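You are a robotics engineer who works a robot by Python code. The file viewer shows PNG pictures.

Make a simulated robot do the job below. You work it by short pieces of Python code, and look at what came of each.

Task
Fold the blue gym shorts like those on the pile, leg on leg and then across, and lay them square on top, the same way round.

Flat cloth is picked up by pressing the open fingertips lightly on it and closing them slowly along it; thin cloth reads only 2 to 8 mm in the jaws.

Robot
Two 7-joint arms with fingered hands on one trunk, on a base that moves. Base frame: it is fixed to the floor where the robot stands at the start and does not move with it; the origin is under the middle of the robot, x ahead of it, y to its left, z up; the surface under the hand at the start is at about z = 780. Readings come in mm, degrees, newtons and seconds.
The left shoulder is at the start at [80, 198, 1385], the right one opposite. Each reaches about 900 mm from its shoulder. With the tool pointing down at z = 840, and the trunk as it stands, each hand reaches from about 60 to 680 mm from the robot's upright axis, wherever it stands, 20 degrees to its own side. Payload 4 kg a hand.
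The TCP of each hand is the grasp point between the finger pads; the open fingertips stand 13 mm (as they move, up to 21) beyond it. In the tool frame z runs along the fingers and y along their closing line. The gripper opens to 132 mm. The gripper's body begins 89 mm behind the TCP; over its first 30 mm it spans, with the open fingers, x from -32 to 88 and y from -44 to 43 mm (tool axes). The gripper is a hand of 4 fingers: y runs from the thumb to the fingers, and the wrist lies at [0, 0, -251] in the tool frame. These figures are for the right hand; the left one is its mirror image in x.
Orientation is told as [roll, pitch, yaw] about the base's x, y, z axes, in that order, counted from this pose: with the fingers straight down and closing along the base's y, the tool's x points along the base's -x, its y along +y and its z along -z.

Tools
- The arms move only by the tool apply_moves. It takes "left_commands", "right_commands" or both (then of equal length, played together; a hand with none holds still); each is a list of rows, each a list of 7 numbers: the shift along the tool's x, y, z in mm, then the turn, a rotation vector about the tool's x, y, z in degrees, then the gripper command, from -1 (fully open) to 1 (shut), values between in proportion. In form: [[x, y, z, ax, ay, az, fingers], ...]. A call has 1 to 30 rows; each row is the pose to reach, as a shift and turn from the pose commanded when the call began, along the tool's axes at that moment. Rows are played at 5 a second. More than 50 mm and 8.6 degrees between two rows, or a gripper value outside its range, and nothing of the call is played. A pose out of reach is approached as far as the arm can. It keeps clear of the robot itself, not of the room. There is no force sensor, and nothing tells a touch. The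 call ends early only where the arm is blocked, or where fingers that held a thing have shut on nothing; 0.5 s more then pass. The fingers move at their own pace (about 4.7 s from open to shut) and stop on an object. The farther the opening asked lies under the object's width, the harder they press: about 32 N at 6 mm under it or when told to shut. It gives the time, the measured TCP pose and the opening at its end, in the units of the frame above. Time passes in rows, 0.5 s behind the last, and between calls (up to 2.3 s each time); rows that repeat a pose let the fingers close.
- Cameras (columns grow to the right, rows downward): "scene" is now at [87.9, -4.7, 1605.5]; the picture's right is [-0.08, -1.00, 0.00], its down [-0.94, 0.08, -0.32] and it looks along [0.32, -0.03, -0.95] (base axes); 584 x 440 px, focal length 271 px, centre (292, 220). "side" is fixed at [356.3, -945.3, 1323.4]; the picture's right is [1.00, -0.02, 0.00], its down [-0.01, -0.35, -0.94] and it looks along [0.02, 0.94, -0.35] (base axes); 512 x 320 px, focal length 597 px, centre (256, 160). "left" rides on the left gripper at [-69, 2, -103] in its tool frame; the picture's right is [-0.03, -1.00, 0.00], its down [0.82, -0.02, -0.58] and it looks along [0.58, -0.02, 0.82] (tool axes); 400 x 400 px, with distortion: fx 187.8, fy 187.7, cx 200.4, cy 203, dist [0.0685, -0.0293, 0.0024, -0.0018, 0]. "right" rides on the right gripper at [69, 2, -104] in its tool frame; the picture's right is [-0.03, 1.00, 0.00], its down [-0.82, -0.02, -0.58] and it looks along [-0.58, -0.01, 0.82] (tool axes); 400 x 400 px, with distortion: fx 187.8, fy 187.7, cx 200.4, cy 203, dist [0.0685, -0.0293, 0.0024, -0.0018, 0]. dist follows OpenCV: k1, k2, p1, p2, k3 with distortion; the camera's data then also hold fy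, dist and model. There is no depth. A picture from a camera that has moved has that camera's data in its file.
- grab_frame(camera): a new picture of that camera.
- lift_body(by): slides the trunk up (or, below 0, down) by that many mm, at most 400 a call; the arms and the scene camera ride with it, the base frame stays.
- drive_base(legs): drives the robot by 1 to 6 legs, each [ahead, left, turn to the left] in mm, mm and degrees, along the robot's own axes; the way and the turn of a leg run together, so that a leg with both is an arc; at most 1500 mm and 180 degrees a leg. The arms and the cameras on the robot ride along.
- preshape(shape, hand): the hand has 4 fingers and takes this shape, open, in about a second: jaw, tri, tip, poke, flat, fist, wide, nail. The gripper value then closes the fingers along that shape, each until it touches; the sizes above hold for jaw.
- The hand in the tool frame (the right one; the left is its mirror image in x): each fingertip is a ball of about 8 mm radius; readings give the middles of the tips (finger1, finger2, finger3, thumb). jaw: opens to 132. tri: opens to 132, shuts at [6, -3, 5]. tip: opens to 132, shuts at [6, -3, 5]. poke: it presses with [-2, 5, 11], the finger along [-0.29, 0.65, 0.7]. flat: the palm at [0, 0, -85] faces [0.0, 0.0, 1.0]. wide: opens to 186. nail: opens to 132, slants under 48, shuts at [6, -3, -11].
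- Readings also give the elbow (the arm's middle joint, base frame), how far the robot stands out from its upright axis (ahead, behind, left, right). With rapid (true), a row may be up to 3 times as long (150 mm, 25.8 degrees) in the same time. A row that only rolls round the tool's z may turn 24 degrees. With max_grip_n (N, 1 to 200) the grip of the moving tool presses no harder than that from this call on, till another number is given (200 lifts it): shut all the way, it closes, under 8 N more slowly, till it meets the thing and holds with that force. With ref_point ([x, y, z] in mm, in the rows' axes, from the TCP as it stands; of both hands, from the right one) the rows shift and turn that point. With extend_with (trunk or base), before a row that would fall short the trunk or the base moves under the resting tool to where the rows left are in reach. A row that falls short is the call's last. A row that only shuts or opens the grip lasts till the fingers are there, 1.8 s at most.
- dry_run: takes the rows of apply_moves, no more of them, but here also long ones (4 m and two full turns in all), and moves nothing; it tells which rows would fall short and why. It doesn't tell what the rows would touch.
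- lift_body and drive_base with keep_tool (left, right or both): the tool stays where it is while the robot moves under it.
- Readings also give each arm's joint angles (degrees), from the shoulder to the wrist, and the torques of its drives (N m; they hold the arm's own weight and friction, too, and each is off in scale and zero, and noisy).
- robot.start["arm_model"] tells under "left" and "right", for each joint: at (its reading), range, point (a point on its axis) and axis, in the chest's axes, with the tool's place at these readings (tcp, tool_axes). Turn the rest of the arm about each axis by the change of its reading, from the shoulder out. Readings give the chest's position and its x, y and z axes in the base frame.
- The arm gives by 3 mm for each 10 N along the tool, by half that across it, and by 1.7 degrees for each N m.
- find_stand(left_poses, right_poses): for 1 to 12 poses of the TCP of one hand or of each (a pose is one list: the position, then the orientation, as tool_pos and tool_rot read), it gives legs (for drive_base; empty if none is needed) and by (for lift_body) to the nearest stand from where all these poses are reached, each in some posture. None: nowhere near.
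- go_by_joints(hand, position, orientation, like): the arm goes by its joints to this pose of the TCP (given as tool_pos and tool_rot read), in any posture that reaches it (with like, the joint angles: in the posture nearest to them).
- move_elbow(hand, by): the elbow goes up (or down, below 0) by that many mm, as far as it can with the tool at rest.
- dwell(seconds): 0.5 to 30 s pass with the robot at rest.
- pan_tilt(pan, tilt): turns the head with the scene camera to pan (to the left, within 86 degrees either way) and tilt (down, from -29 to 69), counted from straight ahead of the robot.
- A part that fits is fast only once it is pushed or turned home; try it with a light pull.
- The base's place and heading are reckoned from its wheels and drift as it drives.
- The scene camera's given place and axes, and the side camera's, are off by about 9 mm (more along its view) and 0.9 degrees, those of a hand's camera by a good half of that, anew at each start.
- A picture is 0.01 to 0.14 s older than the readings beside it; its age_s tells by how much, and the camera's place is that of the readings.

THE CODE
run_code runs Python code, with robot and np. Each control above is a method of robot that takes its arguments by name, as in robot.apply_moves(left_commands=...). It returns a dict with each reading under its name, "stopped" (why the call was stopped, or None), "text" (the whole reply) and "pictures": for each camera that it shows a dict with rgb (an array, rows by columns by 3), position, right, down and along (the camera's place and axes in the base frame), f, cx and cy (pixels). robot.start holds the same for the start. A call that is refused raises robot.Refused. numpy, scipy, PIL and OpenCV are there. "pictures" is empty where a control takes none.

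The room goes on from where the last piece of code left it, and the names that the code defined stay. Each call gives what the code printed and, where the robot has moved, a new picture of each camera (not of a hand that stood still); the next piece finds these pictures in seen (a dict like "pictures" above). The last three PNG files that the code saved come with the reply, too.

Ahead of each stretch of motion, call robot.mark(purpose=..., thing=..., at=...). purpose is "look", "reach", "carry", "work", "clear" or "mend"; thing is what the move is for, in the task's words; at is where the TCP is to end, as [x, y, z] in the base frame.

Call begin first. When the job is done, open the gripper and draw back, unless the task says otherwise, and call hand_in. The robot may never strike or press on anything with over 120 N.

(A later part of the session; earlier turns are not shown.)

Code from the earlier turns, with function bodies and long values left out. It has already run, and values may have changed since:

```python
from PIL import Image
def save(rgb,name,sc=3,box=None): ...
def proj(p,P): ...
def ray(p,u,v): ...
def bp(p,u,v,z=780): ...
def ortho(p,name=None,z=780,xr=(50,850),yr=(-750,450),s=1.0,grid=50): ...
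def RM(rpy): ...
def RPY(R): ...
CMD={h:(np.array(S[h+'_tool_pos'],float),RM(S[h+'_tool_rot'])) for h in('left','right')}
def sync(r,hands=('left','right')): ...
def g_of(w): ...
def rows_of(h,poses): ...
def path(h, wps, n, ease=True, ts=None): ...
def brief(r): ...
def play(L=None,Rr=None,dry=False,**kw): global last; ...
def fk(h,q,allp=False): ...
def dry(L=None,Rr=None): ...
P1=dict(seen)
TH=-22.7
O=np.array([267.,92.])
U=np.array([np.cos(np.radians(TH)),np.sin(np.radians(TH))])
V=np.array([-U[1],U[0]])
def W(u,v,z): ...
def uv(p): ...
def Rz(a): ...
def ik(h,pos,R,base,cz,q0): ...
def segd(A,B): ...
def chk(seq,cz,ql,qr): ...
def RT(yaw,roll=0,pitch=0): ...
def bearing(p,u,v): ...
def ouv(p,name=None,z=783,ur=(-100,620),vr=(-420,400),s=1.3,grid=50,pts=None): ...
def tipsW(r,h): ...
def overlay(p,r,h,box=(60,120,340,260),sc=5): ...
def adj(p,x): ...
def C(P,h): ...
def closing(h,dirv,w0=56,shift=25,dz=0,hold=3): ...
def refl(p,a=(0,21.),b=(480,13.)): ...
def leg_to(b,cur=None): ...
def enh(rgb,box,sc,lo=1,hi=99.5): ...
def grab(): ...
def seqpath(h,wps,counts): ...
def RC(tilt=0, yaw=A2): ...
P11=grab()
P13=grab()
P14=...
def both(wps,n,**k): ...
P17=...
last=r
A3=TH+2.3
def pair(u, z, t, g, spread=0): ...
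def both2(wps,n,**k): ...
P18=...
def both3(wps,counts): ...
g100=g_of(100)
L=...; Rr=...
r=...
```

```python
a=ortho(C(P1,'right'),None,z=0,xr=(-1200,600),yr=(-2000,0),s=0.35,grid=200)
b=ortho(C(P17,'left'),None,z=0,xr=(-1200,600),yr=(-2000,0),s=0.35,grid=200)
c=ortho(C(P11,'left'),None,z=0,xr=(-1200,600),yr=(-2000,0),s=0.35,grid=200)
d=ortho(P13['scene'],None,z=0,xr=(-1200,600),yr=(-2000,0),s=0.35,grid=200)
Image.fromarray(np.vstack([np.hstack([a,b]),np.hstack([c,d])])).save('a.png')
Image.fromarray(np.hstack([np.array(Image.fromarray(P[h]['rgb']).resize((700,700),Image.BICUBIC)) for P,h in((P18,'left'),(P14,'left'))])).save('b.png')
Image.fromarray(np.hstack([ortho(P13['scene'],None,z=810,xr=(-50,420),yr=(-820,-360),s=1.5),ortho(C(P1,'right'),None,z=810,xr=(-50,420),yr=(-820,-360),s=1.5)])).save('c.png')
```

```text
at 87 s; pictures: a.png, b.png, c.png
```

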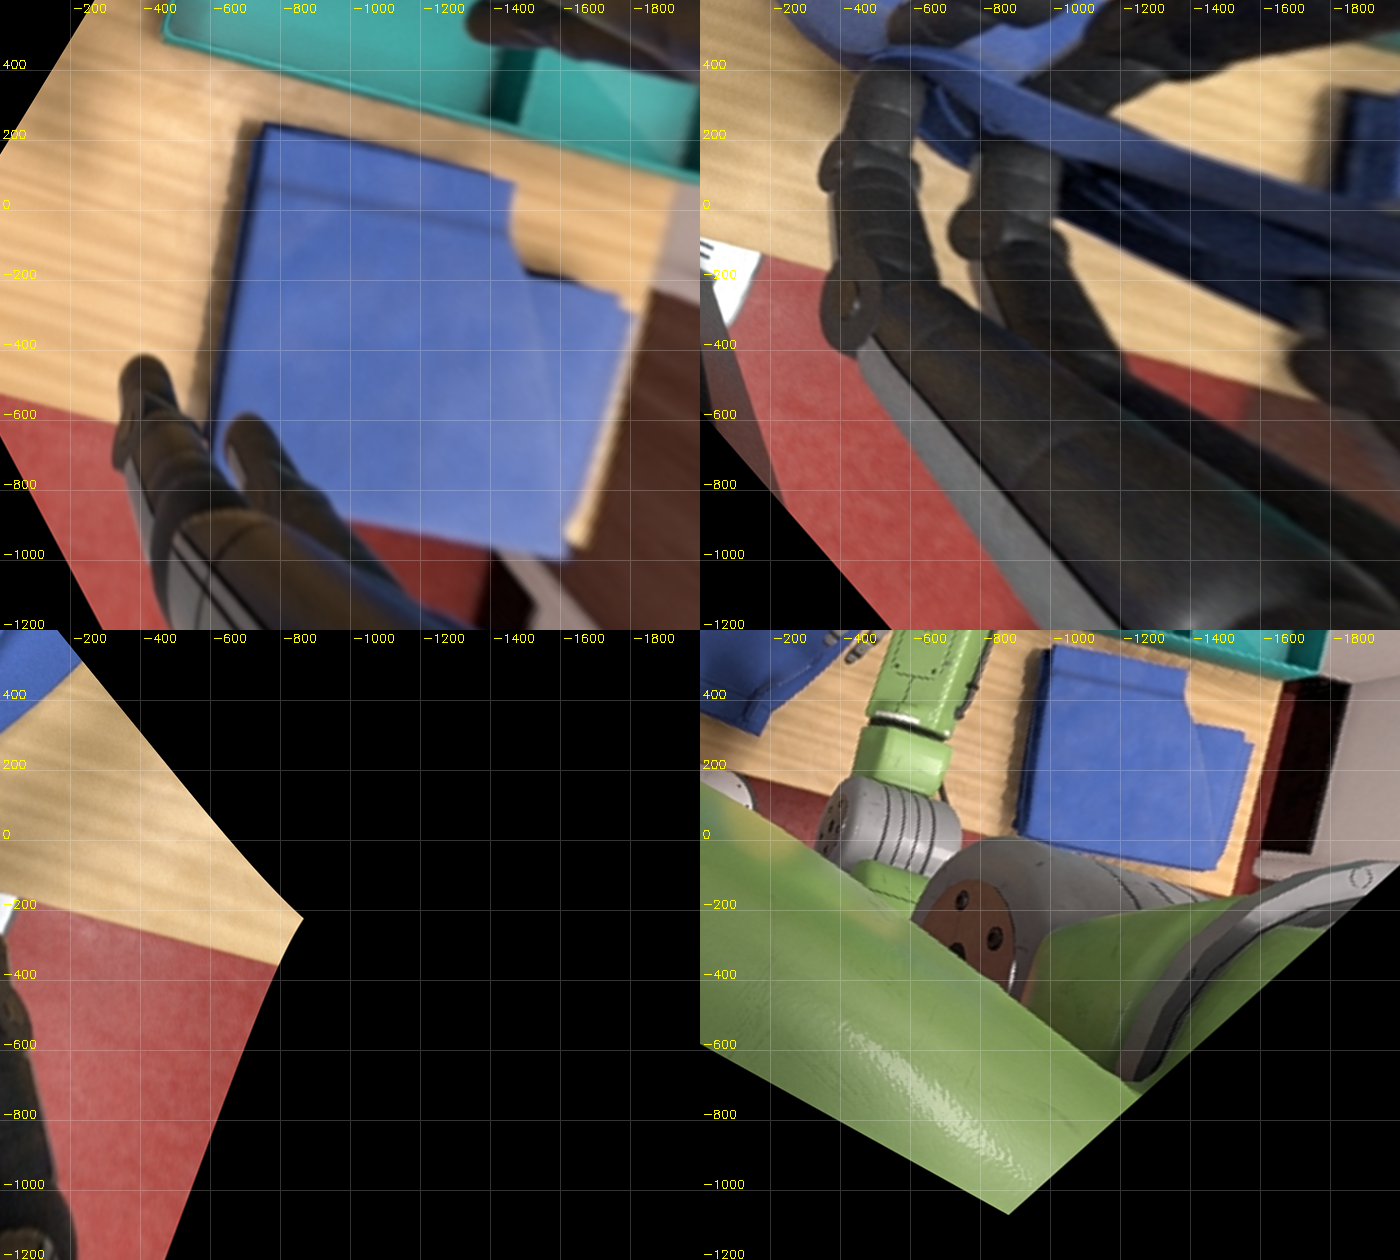

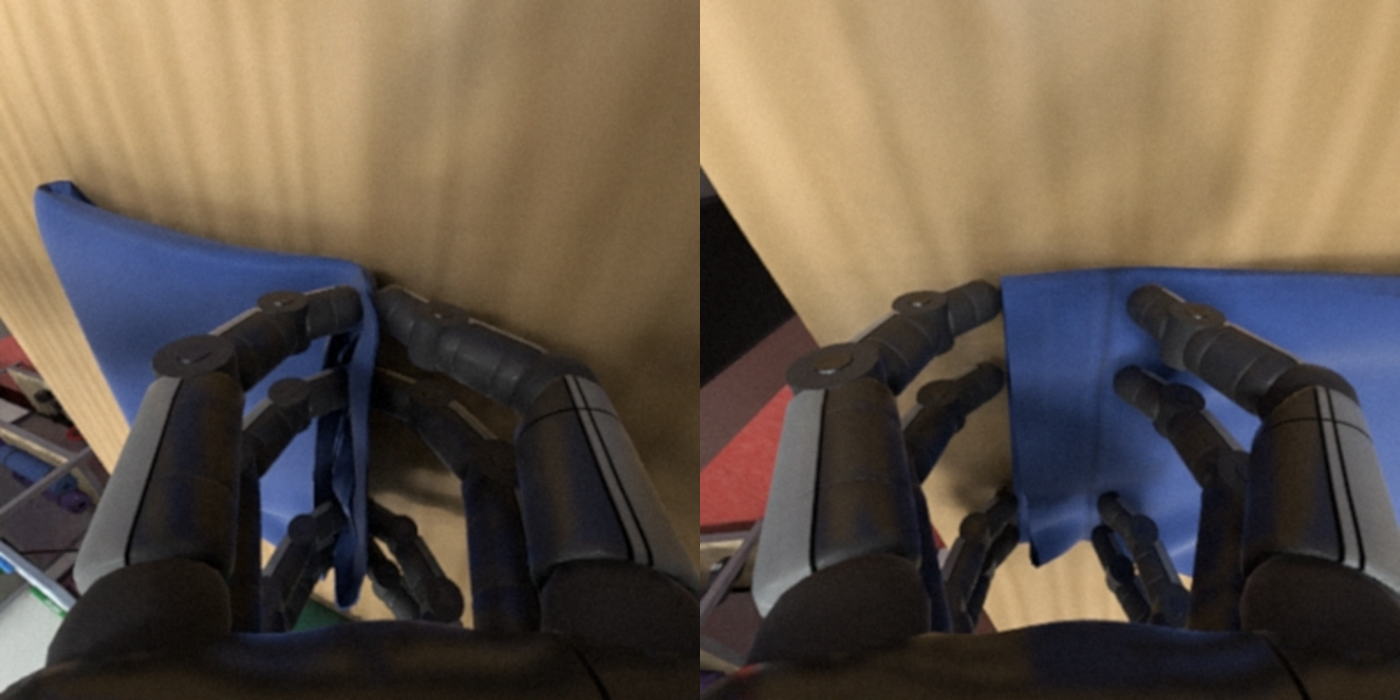

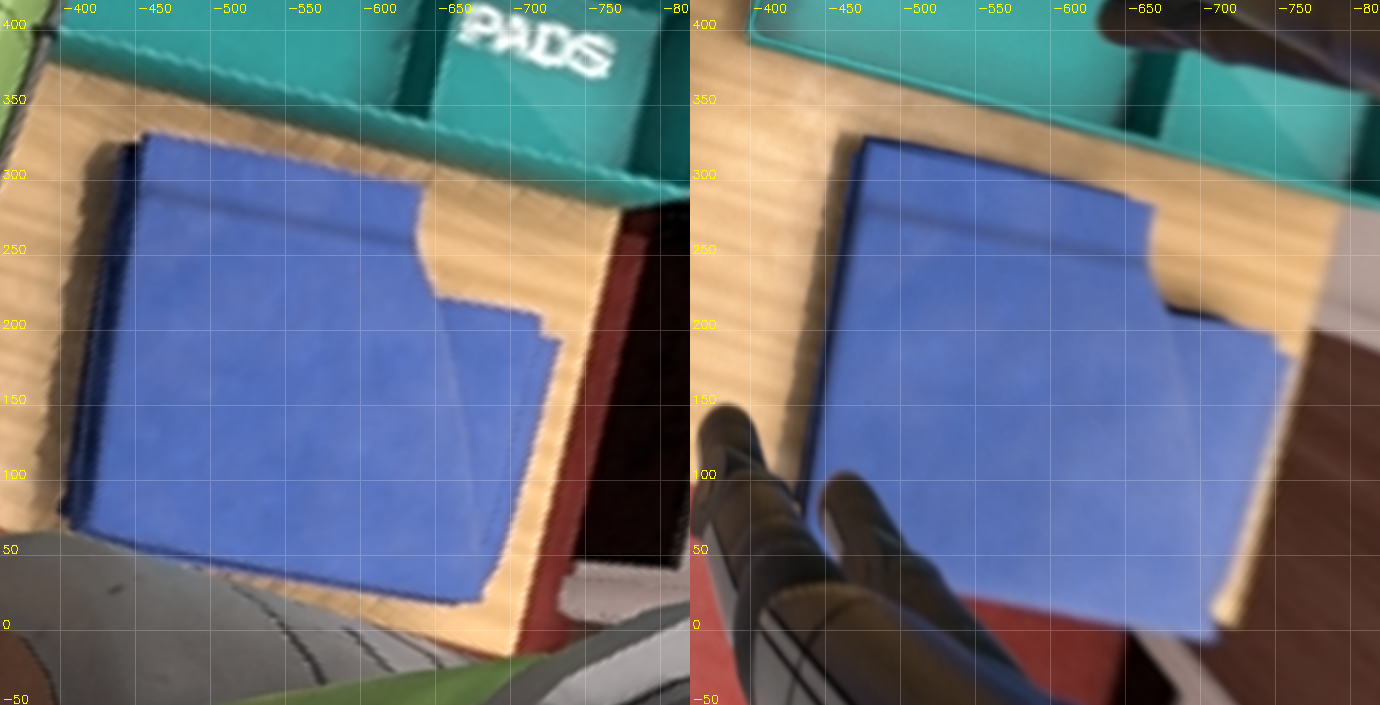

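```python
g54=g_of(54);A4=TH+0.6
L=path('left',[(W(300,-2,893),RC(4,A4),g_of(72)),(W(178,-6,865),RC(4,A4),g54)],15)
Rr=path('right',[(W(303,-180,893),RC(4,A4),g_of(72)),(W(180,-208,865),RC(4,A4),g54)],15)
r=dry(L,Rr)
if 'every row is in reach' in r['text']:
    robot.mark(purpose='reach',thing='cross fold of the folded shorts',at=list(W(180,-208,797).round()))
    r=play(L,Rr)
    P21=grab();save(P21['side']['rgb'],'a.png',4.5,(180,190,480,320))
    Image.fromarray(np.hstack([ouv(C(P21,'left'),z=795,ur=(100,460),vr=(-300,80),s=1.8,grid=20),ouv(C(P21,'right'),z=795,ur=(100,460),vr=(-300,80),s=1.8,grid=20)])).save('b.png')
    ouv(P21['scene'],'c.png',z=788,ur=(60,540),vr=(-360,100),s=2)
```

```text
every row is in reach
t 91.5 stopped None
left [427.4, 18.6, 865.2] [-4.3, 0.2, 67.8] w 53.9 elbow [221.0, 264.0, 1069.0] q [-29.4, -44.7, 53.5, 96.7, 132.9, 127.0, -16.2]
   tips [[-18.2, 34.6, 6.4], [18.1, 36.0, 4.6], [17.5, -36.3, 5.7], [-18.1, -35.7, 6.6]] tq [-0.62, 2.13, 7.32, 6.65, -0.02, -0.26, -0.08]
right [350.9, -168.8, 866.0] [-4.3, 0.0, 67.9] w 53.9 elbow [30.0, -141.0, 1071.0] q [-18.2, -47.6, 51.1, 101.9, 133.9, 126.5, -26.9]
   tips [[18.2, 35.1, 5.4], [-17.5, 35.3, 4.9], [-18.0, -34.8, 5.2], [18.9, -34.7, 5.3]] tq [0.05, 0.31, 8.73, 6.69, -0.02, -0.08, -0.03]
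base [105.5, 64.8, -22.0] chest [108.1, 66.6, 1349.1]
at 92 s; pictures: scene, right, left, side, a.png, b.png, c.png
```

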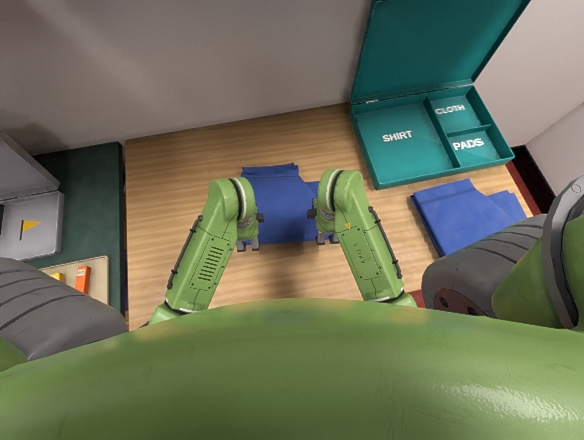

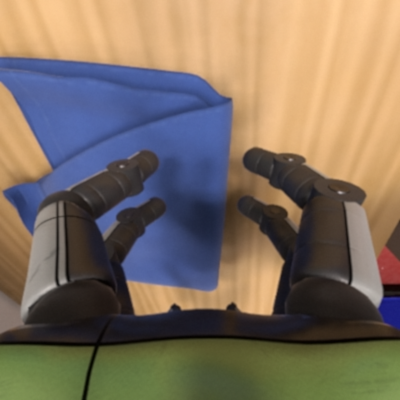

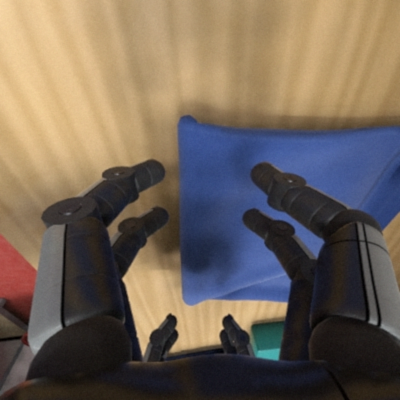

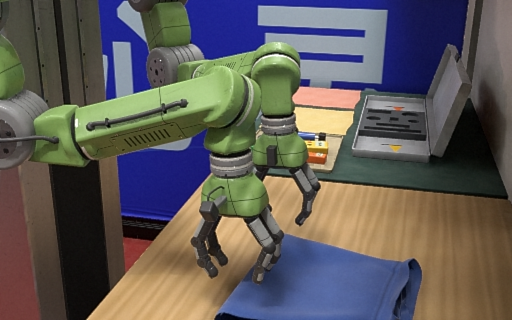

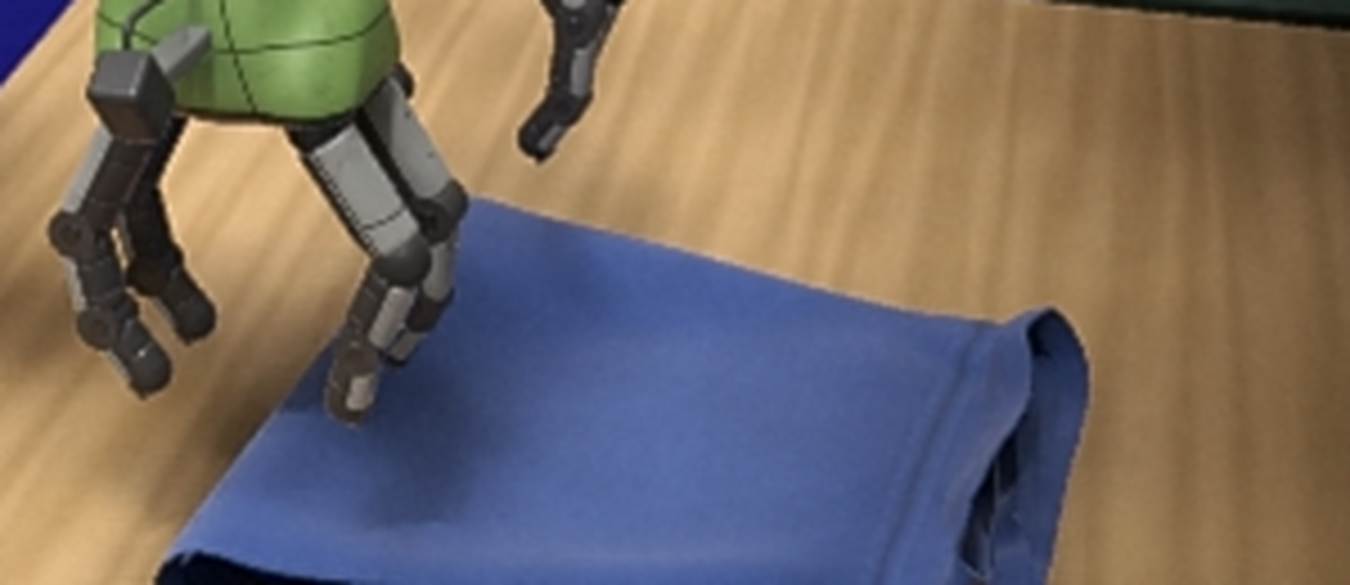

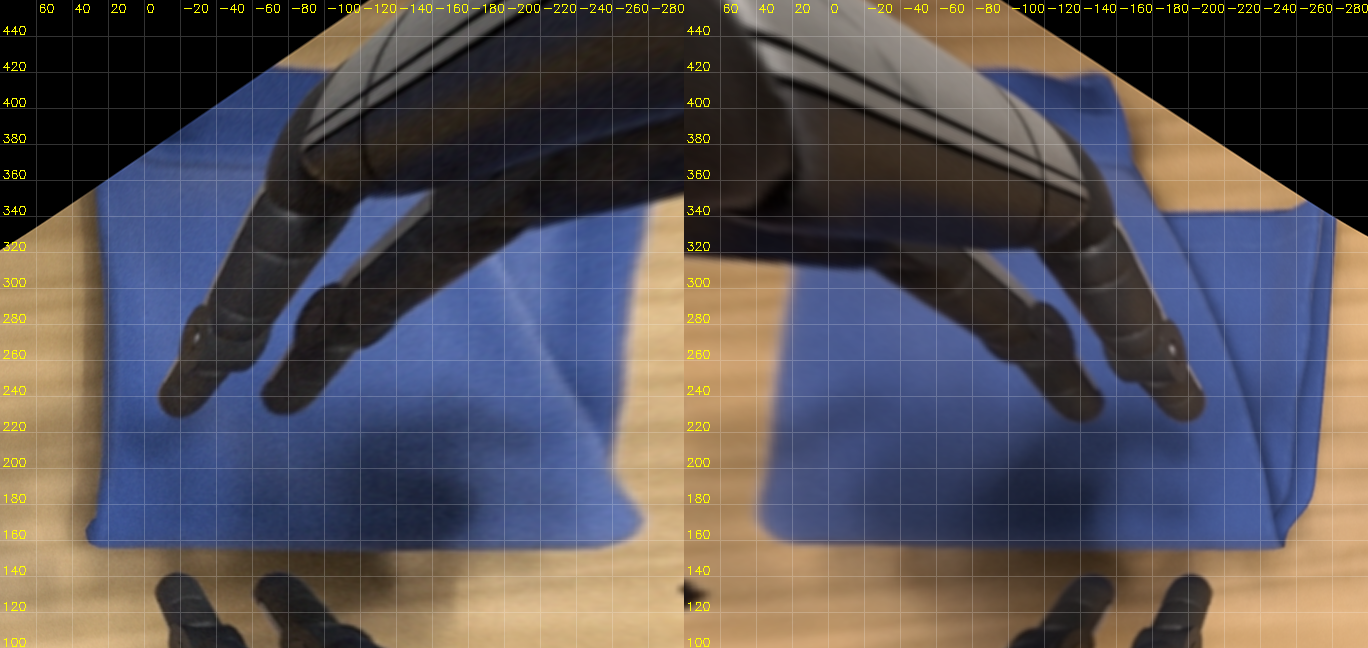

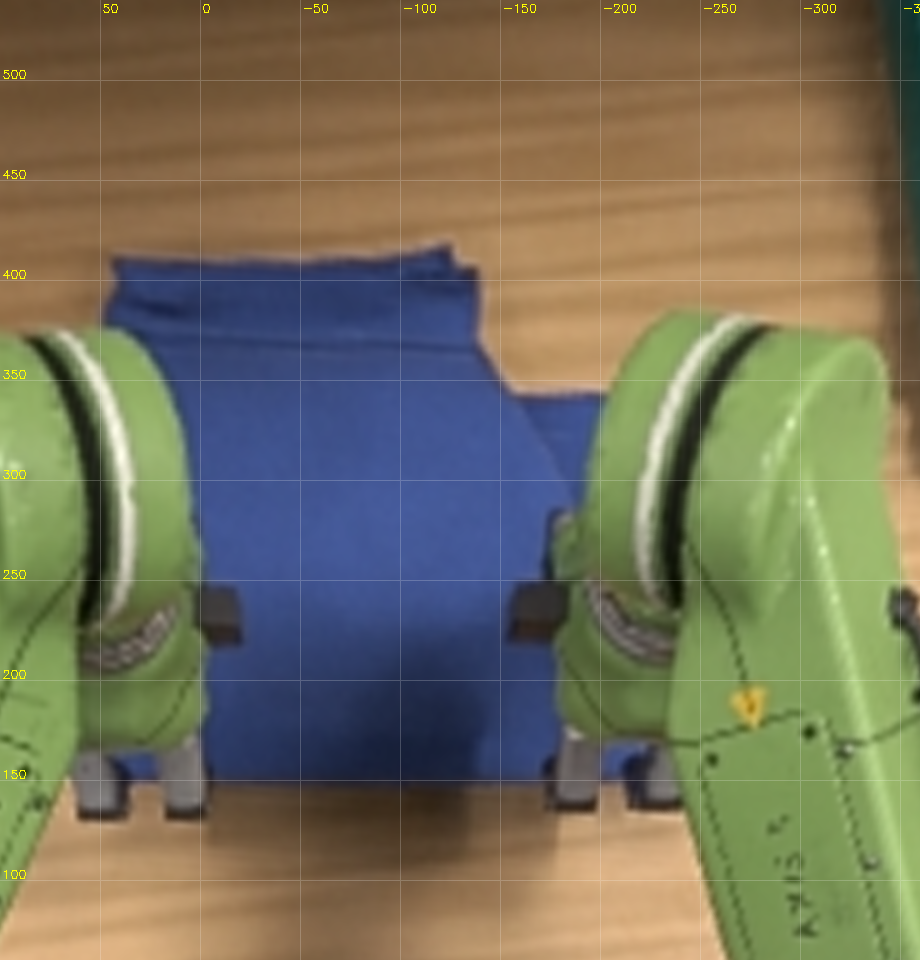

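```python
A4=TH
L=path('left',[(W(176,-8,815),RC(4,A4),g54),(W(177,-8,795),RC(4,A4),g54)],8,ts=[0,.6,1])
Rr=path('right',[(W(176,-207,815),RC(4,A4),g54),(W(177,-207,795),RC(4,A4),g54)],8,ts=[0,.6,1])
r=dry(L,Rr)
if 'every row is in reach' in r['text']:
    r=play(L,Rr)
    for h in('left','right'): print(h,np.array(r[h+'_tool_pos'])-CMD[h][0],tipsW(r,h)[:,2])
    P22=grab();save(P22['side']['rgb'],'a.png',6,(170,200,370,320))
```

```text
every row is in reach
t 93.6 stopped None
left [426.5, 16.8, 798.0] [-4.6, 0.3, 67.3] w 53.7 elbow [219.0, 267.0, 1053.0] q [-29.7, -38.9, 42.2, 92.6, 141.5, 111.9, -7.6]
   tips [[-18.2, 34.6, 6.4], [18.1, 36.0, 4.6], [17.5, -36.3, 5.7], [-17.8, -34.1, 5.3]] tq [-0.72, 0.12, 5.19, 5.13, -0.01, -0.16, -0.07]
right [348.9, -166.4, 798.1] [-4.7, 0.0, 67.5] w 53.9 elbow [24.0, -141.0, 1055.0] q [-18.9, -42.1, 39.7, 97.8, 142.4, 111.0, -16.8]
   tips [[18.2, 35.1, 5.4], [-17.5, 35.3, 4.9], [-17.5, -34.3, 4.9], [17.5, -34.3, 5.4]] tq [-0.49, -1.23, 6.15, 5.39, 0.05, 0.02, 0.01]
base [105.5, 64.8, -22.0] chest [106.7, 67.1, 1349.3]
left [-0.7019935   0.48567421  3.        ] [788.75056334 790.62252926 795.32124869 795.35869004]
right [-1.50669107  0.87075401  3.1       ] [789.84211646 790.32404745 796.02696765 795.52864896]
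at 94 s; pictures: scene, right, left, side, a.png
```

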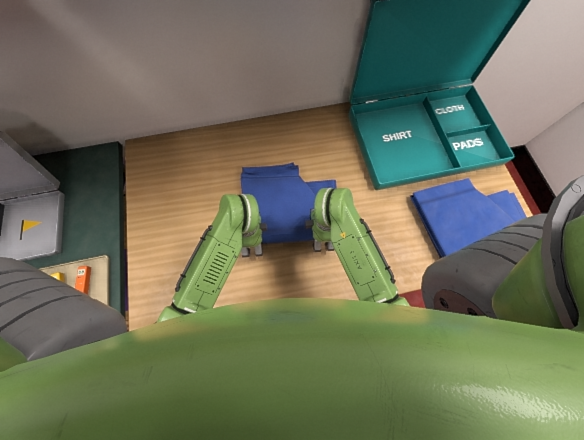

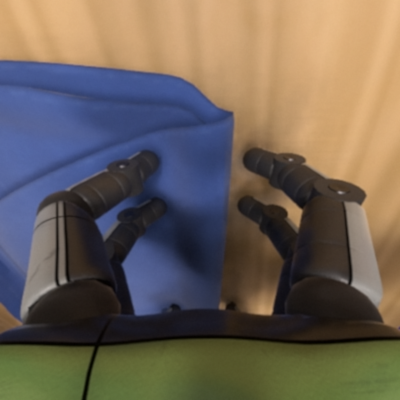

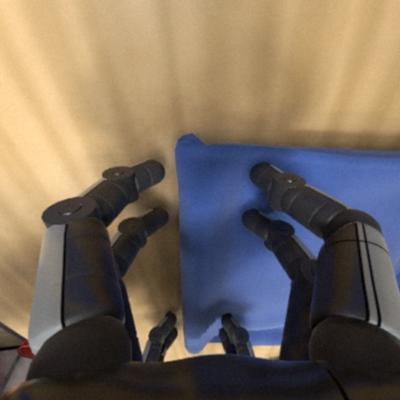

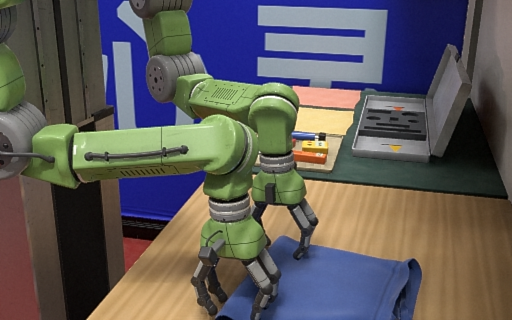

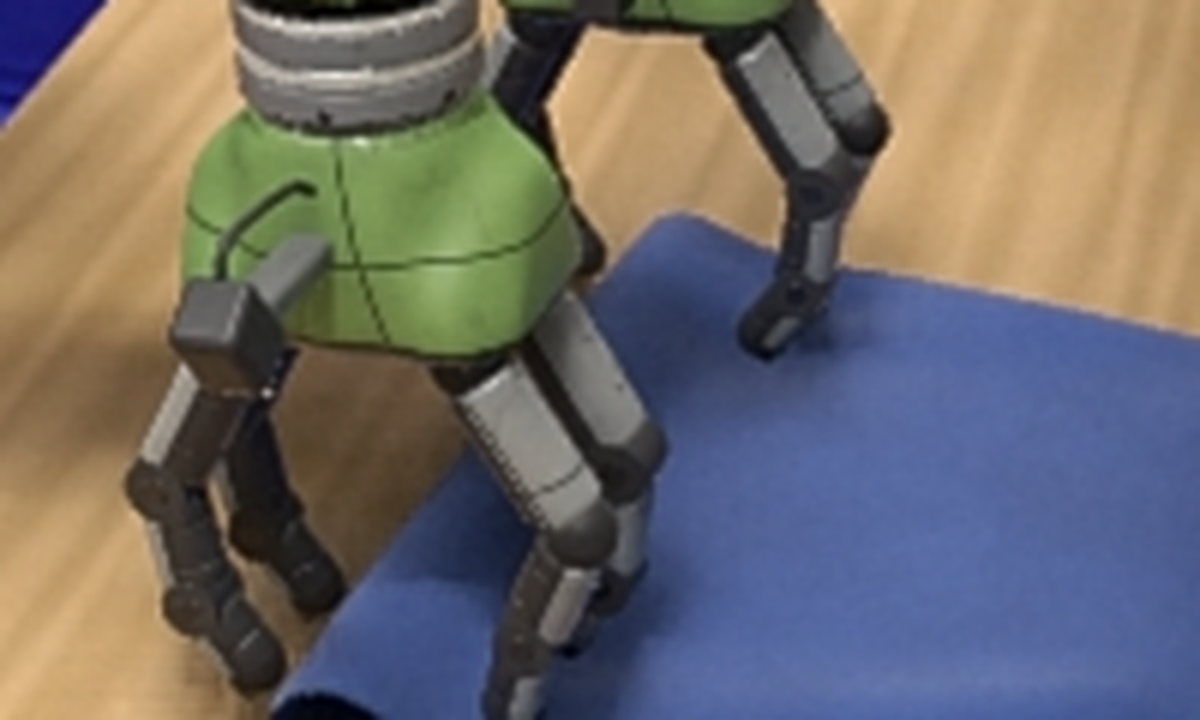

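```python
def closing2(h):
    q=closing(h,np.r_[U,0],w0=54,shift=22);n=len(q)-3
    return [(p,RC(4+5*min(1,(i+1)/n)**1.5,A4),g) for i,(p,R,g) in enumerate(q)]
L=closing2('left');Rr=closing2('right')
robot.mark(purpose='reach',thing='grip the cross fold of the folded shorts',at=list(Rr[-1][0].round()))
r=play(L,Rr)
P23=grab();save(P23['side']['rgb'],'a.png',6,(170,200,370,320))
Image.fromarray(np.hstack([enh(P23[h]['rgb'],(100,60,300,340),3.5) for h in('left','right')])).save('b.png')
```

```text
t 96.5 stopped None
left [445.9, 8.4, 797.6] [-9.2, 0.4, 67.1] w 17.6 elbow [219.0, 266.0, 1050.0] q [-29.5, -37.7, 40.4, 93.2, 142.3, 106.1, -5.1]
   tips [[-17.7, 9.1, 0.9], [17.5, 9.7, 1.2], [18.1, -8.8, 1.9], [-18.0, -9.5, 1.8]] tq [-0.25, 1.35, 5.78, 5.69, -0.79, -0.57, -0.08]
right [368.8, -173.5, 798.5] [-9.3, -0.1, 67.2] w 18.5 elbow [25.0, -142.0, 1053.0] q [-19.0, -40.8, 37.9, 98.4, 143.8, 105.1, -13.5]
   tips [[18.8, 8.9, -0.2], [-17.4, 8.3, 1.5], [-17.6, -10.4, 2.2], [17.3, -10.6, 2.5]] tq [-0.18, -0.53, 6.16, 4.92, -0.48, -0.35, -0.03]
base [105.5, 64.8, -22.0] chest [106.4, 67.4, 1349.1]
at 97 s; pictures: scene, right, left, side, a.png, b.png
```

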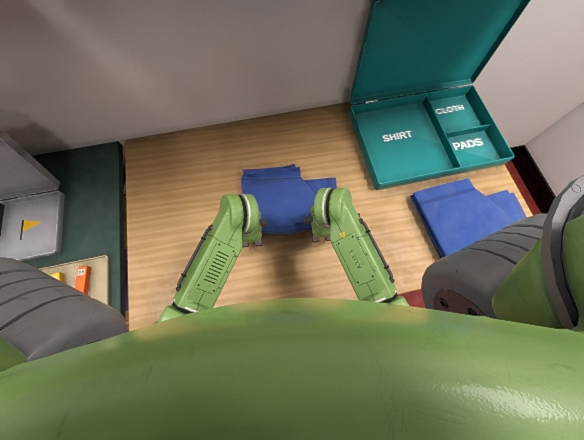

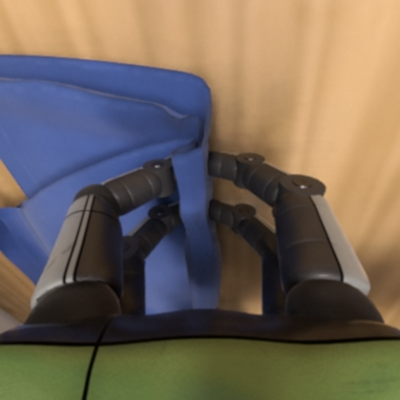

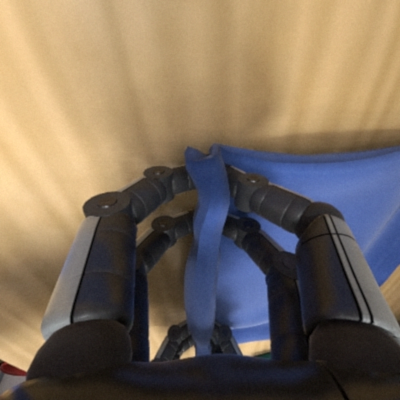

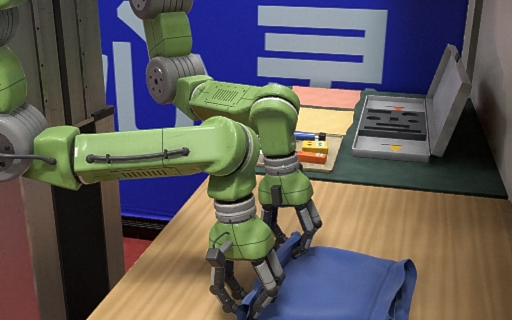

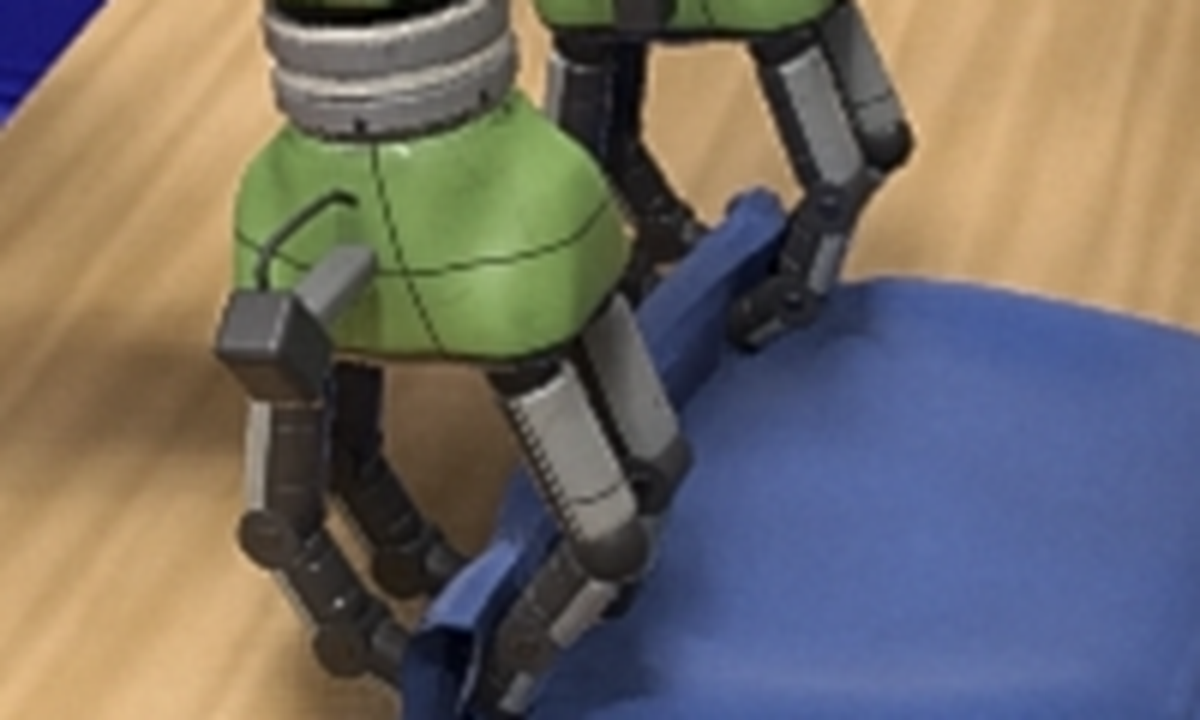

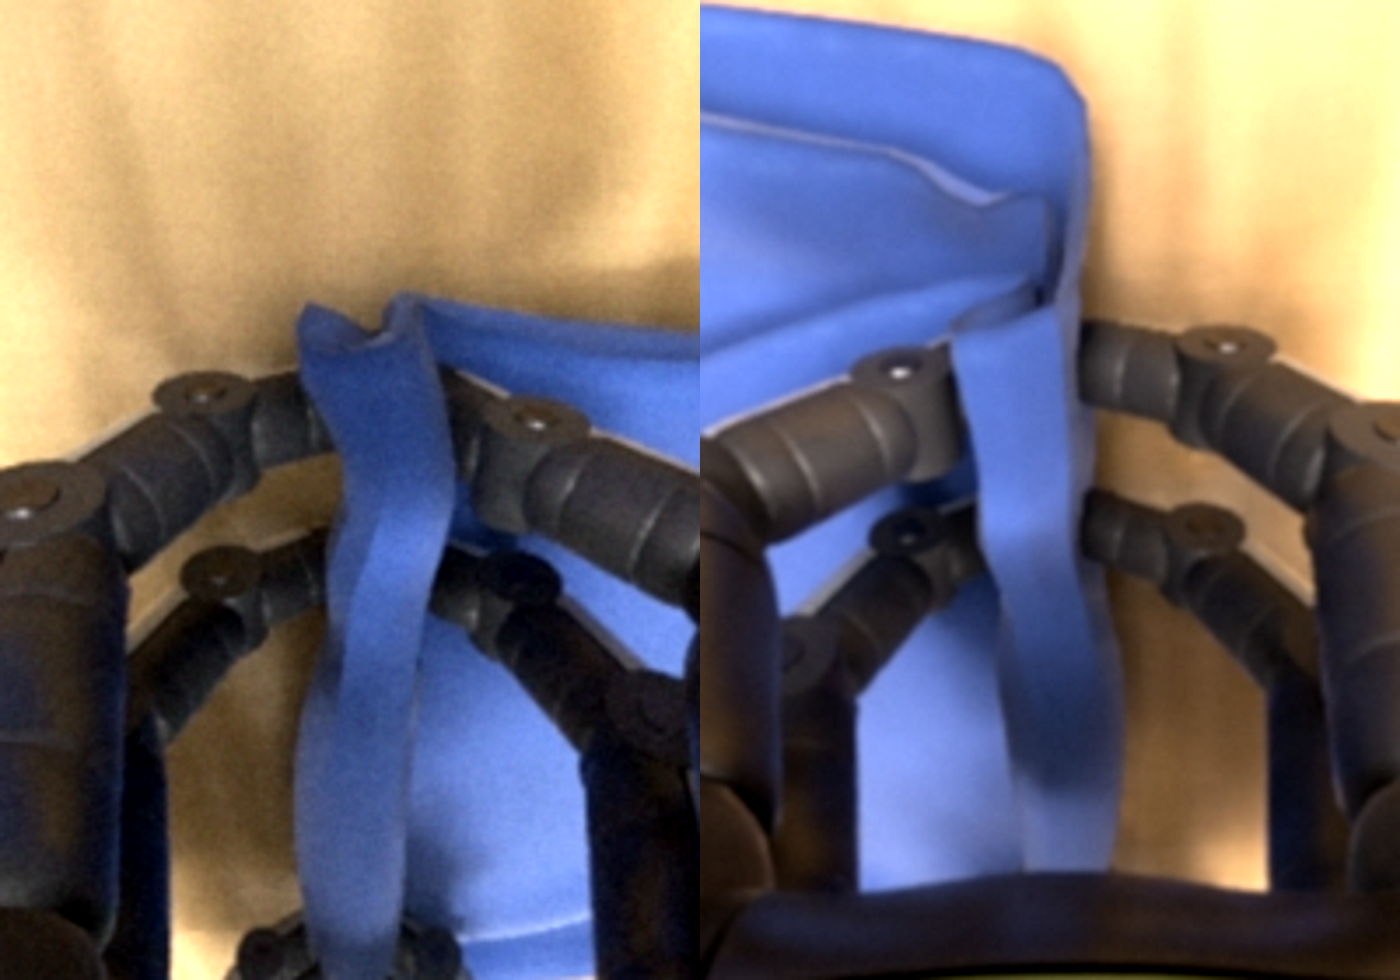

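```python
def both4(wps,n,**k):
    return (path('left',[(W(u,-8,z),RC(t,A4),g) for u,z,t,g in wps],n,**k),path('right',[(W(u,-207,z),RC(t,A4),g) for u,z,t,g in wps],n,**k))
L,Rr=both4([(207,860,14,1),(255,990,20,1),(280,1078,22,1)],18)
r=dry(L,Rr)
if 'every row is in reach' in r['text']:
    robot.mark(purpose='carry',thing='folded blue gym shorts to the pile',at=[58,-668,832])
    r=play(L,Rr)
    P24=grab();save(P24['side']['rgb'],'a.png',4,(200,80,480,320))
```

```text
every row is in reach
t 102.2 stopped None
left [521.0, -22.9, 1078.6] [-22.0, -0.1, 67.3] w 16.1 elbow [271.0, 203.0, 1132.0] q [-27.3, -44.8, 87.9, 89.6, 109.7, 147.4, -38.8]
   tips [[-17.7, 9.1, 0.9], [16.8, 9.4, 2.6], [18.1, -8.8, 1.9], [-18.0, -9.5, 1.8]] tq [-0.39, 4.34, 9.66, 6.51, -0.78, -0.89, -0.08]
right [444.4, -206.1, 1078.6] [-21.9, -0.1, 67.0] w 17.2 elbow [112.0, -147.0, 1127.0] q [-16.8, -48.7, 86.3, 96.1, 113.1, 147.6, -46.0]
   tips [[17.8, 8.3, 1.3], [-17.4, 8.3, 1.5], [-17.8, -11.3, 2.9], [17.7, -10.5, 3.2]] tq [0.26, 2.48, 12.42, 6.18, -0.53, -0.46, -0.12]
base [105.5, 64.8, -22.0] chest [109.0, 66.2, 1349.1]
at 102 s; pictures: scene, right, left, side, a.png
```

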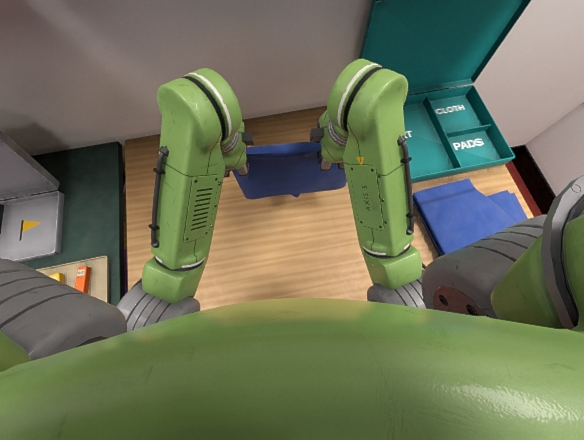

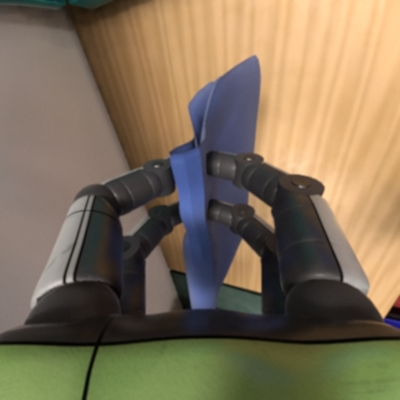

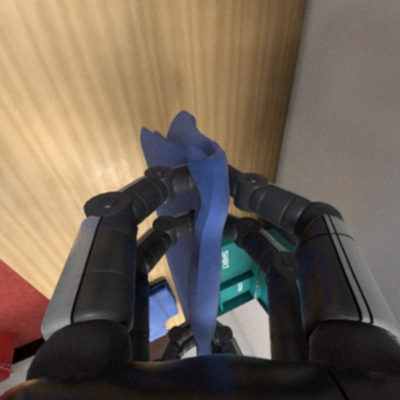

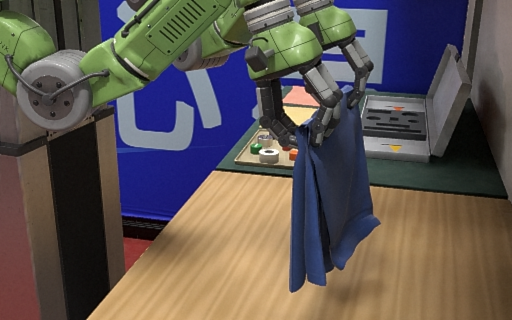

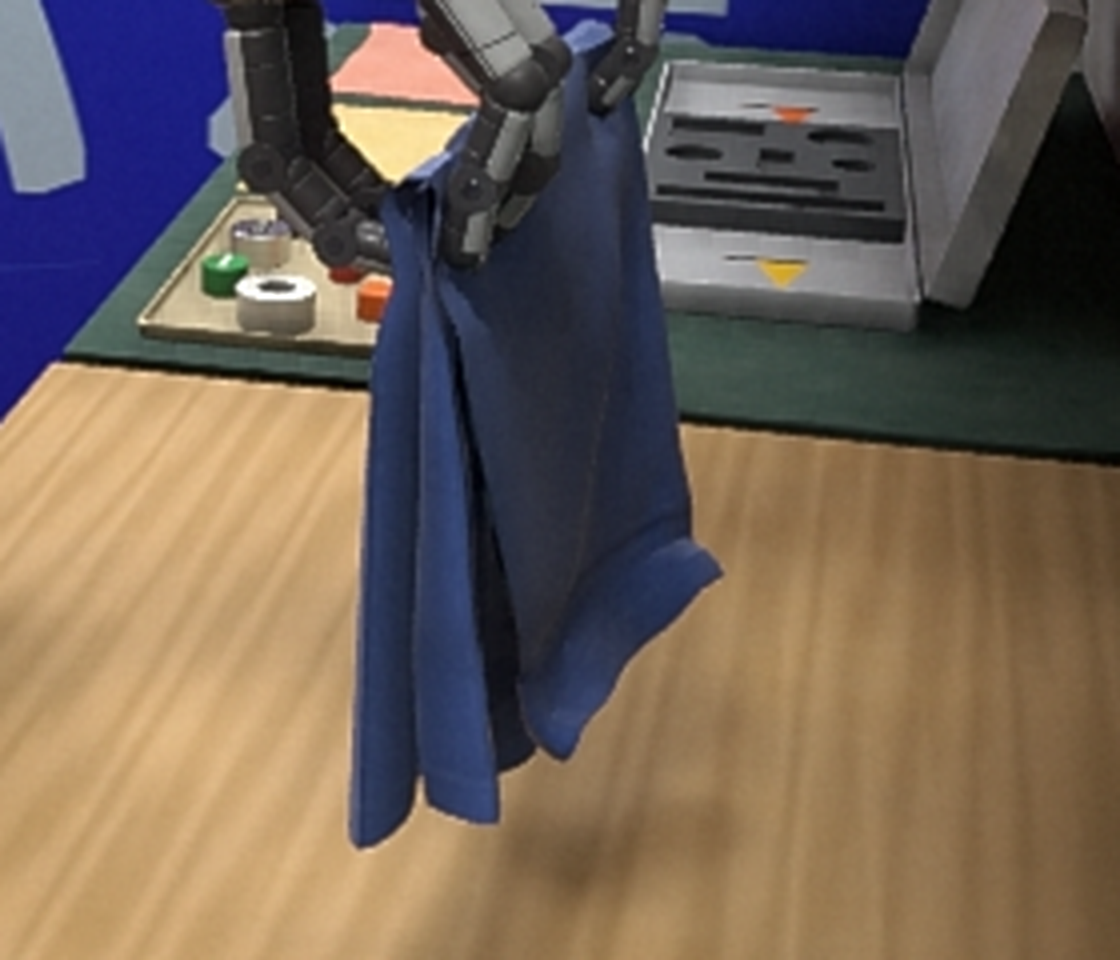

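```python
lg=leg_to((-228,-495,-9.6));print(lg)
r=robot.drive_base(legs=[lg]);last=r;brief(r);sync(r)
P25=grab()
Image.fromarray(np.hstack([ortho(C(P25,'left'),None,z=815,xr=(-50,420),yr=(-820,-360),s=1.5),ortho(C(P25,'right'),None,z=815,xr=(-50,420),yr=(-820,-360),s=1.5)])).save('a.png')
ortho(P25['scene'],'b.png',z=815,xr=(-50,420),yr=(-820,-360),s=2)
```

```text
[-168.8064654287589, -630.6852088155339, 12.4]
t 108.2 stopped None
left [199.5, -483.4, 1078.2] [-22.0, -0.1, 79.7] w 16.1 elbow [-94.0, -318.0, 1132.0] q [-27.2, -44.8, 87.8, 89.7, 109.8, 147.3, -38.9]
   tips [[-17.7, 9.1, 0.9], [16.8, 9.4, 2.6], [18.1, -8.8, 1.9], [-18.0, -9.5, 1.8]] tq [-0.03, 4.56, 9.69, 6.42, -0.7, -0.72, -0.11]
right [164.2, -679.1, 1078.4] [-21.9, -0.1, 79.4] w 17.2 elbow [-174.0, -693.9, 1127.0] q [-16.8, -48.7, 86.2, 96.2, 113.2, 147.6, -45.9]
   tips [[17.8, 8.3, 1.3], [-17.4, 8.3, 1.5], [-17.8, -11.3, 2.9], [17.7, -10.5, 3.2]] tq [-0.22, 2.37, 12.47, 6.31, -0.54, -0.55, -0.1]
base [-225.0, -488.4, -9.6] chest [-222.0, -485.2, 1349.1]
at 108 s; pictures: scene, right, left, side, a.png, b.png
```

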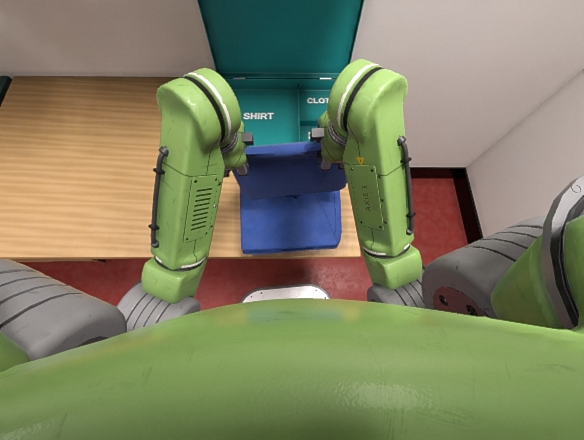

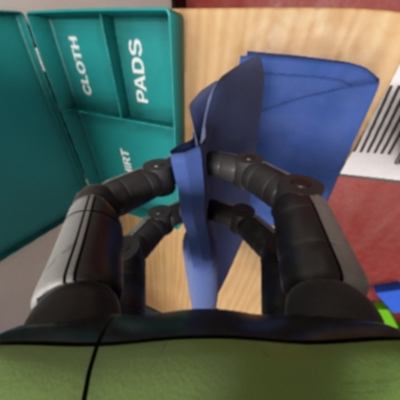

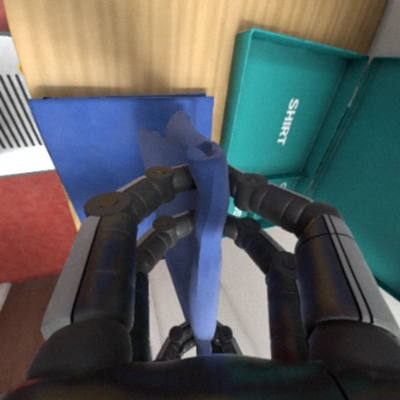

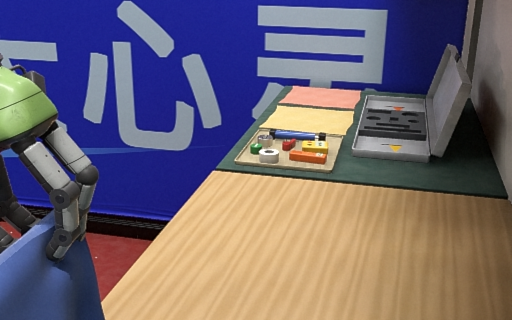

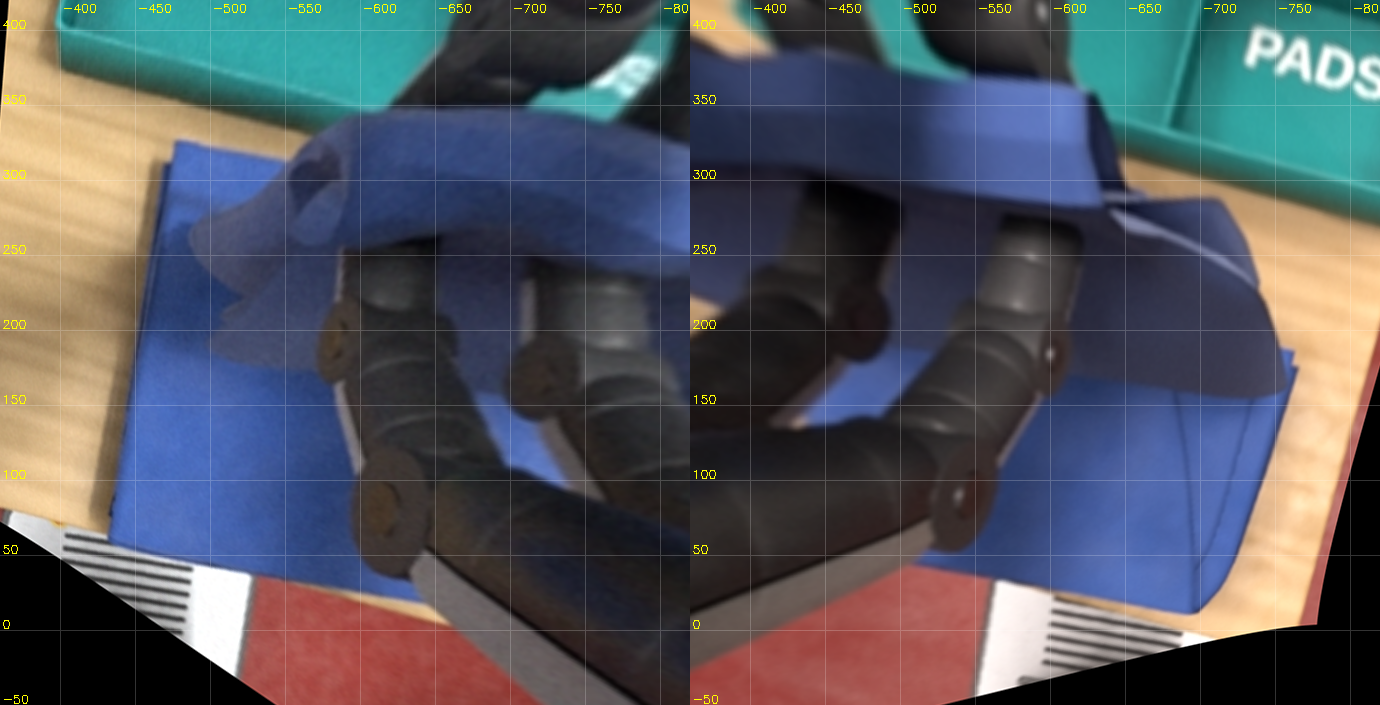

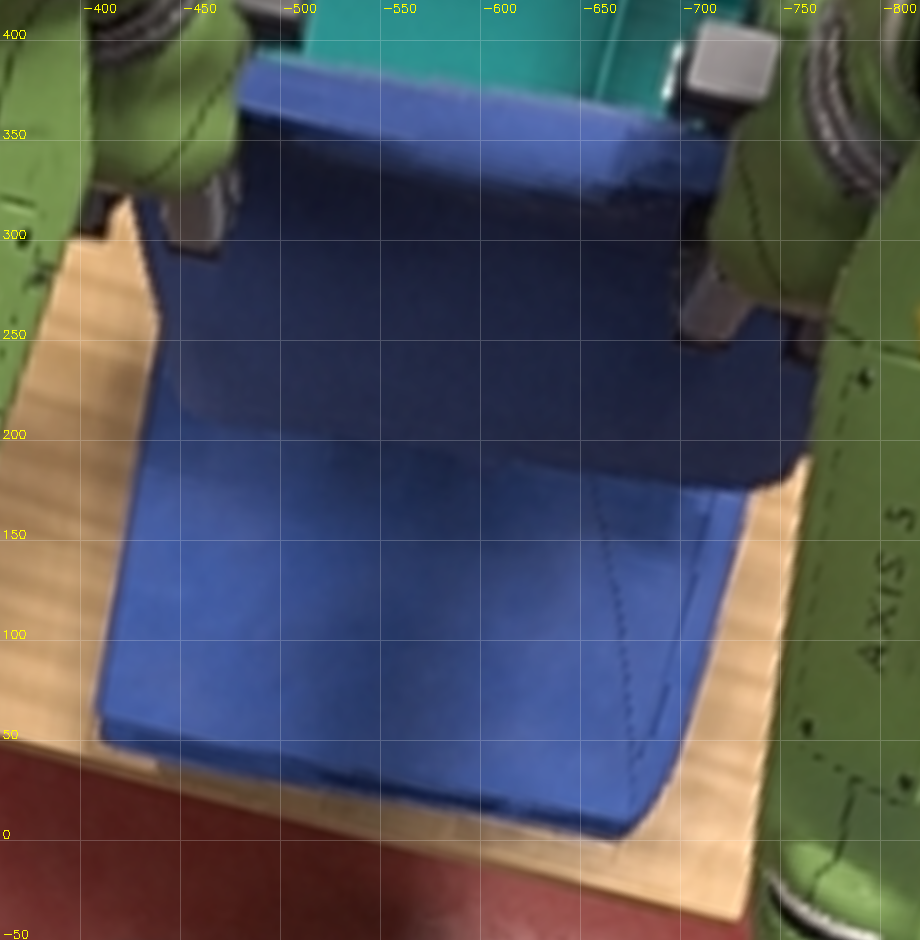

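```python
PH=-9.7;PO=np.array([326.,-477.]);PA=np.array([np.cos(np.radians(PH)),np.sin(np.radians(PH))]);PB=np.array([-PA[1],PA[0]])
def PW(a,b,z): return np.r_[PO+a*PA+b*PB,z]
def ab(p): d=np.asarray(p)[:2]-PO;return np.array([d@PA,d@PB])
for h in('left','right'): print(ab(last[h+'_tool_pos']))
def both5(wps,n,**k):
    return (path('left',[(PW(a,-33,z),RC(t,PH),g) for a,z,t,g in wps],n,**k),path('right',[(PW(a,-232,z),RC(t,PH),g) for a,z,t,g in wps],n,**k))
for tf in(35,28):
    L,Rr=both5([(-40,1074,22,1),(-6,1050,22,1),(-18,1020,23,1),(-66,967,25,1),(-150,883,30,1),(-195,846,tf,1),(-227,836,tf,1),(-290,850,tf,1)],30)
    r=dry(L,Rr)
b=tuple(last['robot x, y, heading'])
seq=[(b,(PW(a,-33,z),RC(t,PH)),(PW(a,-232,z),RC(t,PH))) for a,z,t in[(-6,1050,22),(-150,883,30),(-227,836,35),(-290,850,35)]]
chk(seq,1349,last['left_joint angles'],last['right_joint angles'])
def oab(p,name=None,z=815,ur=(-340,90),vr=(-370,60),s=1.6,grid=20,pts=None):
    global O,U,V
    sv=(O,U,V);O,U,V=PO,PA,PB
    try: return ouv(p,name,z,ur,vr,s,grid,pts)
    finally: O,U,V=sv
PILE=[(0,0),(-272,0),(-272,-269),(-80,-296),(-78,-218),(-38,-192),(0,-192)]
Image.fromarray(np.hstack([oab(C(P25,'left'),pts=PILE),oab(C(P25,'right'),pts=PILE)])).save('a.png')
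```

```text
[-123.61315681  -27.62240872]
[-125.43511769 -226.47225272]
every row is in reach
every row is in reach
(-225.0, -488.4, -9.6) L [-19. -14.  72.  70. 122. 135. -35.] 0.0 elb [ -10. -365. 1126.] | R [-11. -17.  72.  74. 124. 136. -43.] 0.0 elb [ -72. -694. 1120.] gap 199
(-225.0, -488.4, -9.6) L [-34. -45.  47. 102. 135.  94.   6.] 0.0 elb [-171. -252. 1064.] | R [-20. -50.  44. 108. 144.  88.  -5.] 0.0 elb [-285. -716. 1070.] gap 199
(-225.0, -488.4, -9.6) L [-54. -53.  36. 107. 126.  84.  35.] 0.0 elb [-180. -173. 1078.] | R [-37. -59.  32. 113. 137.  70.  25.] 0.0 elb [-346. -784. 1097.] gap 199
(-225.0, -488.4, -9.6) L [-78. -59.  37. 112. 115.  99.  50.] 0.0 elb [-123. -132. 1095.] | R [-68. -66.  29. 120. 121.  86.  50.] 0.0 elb [-297. -888. 1125.] gap 199
at 110 s; pictures: scene, side, a.png
```

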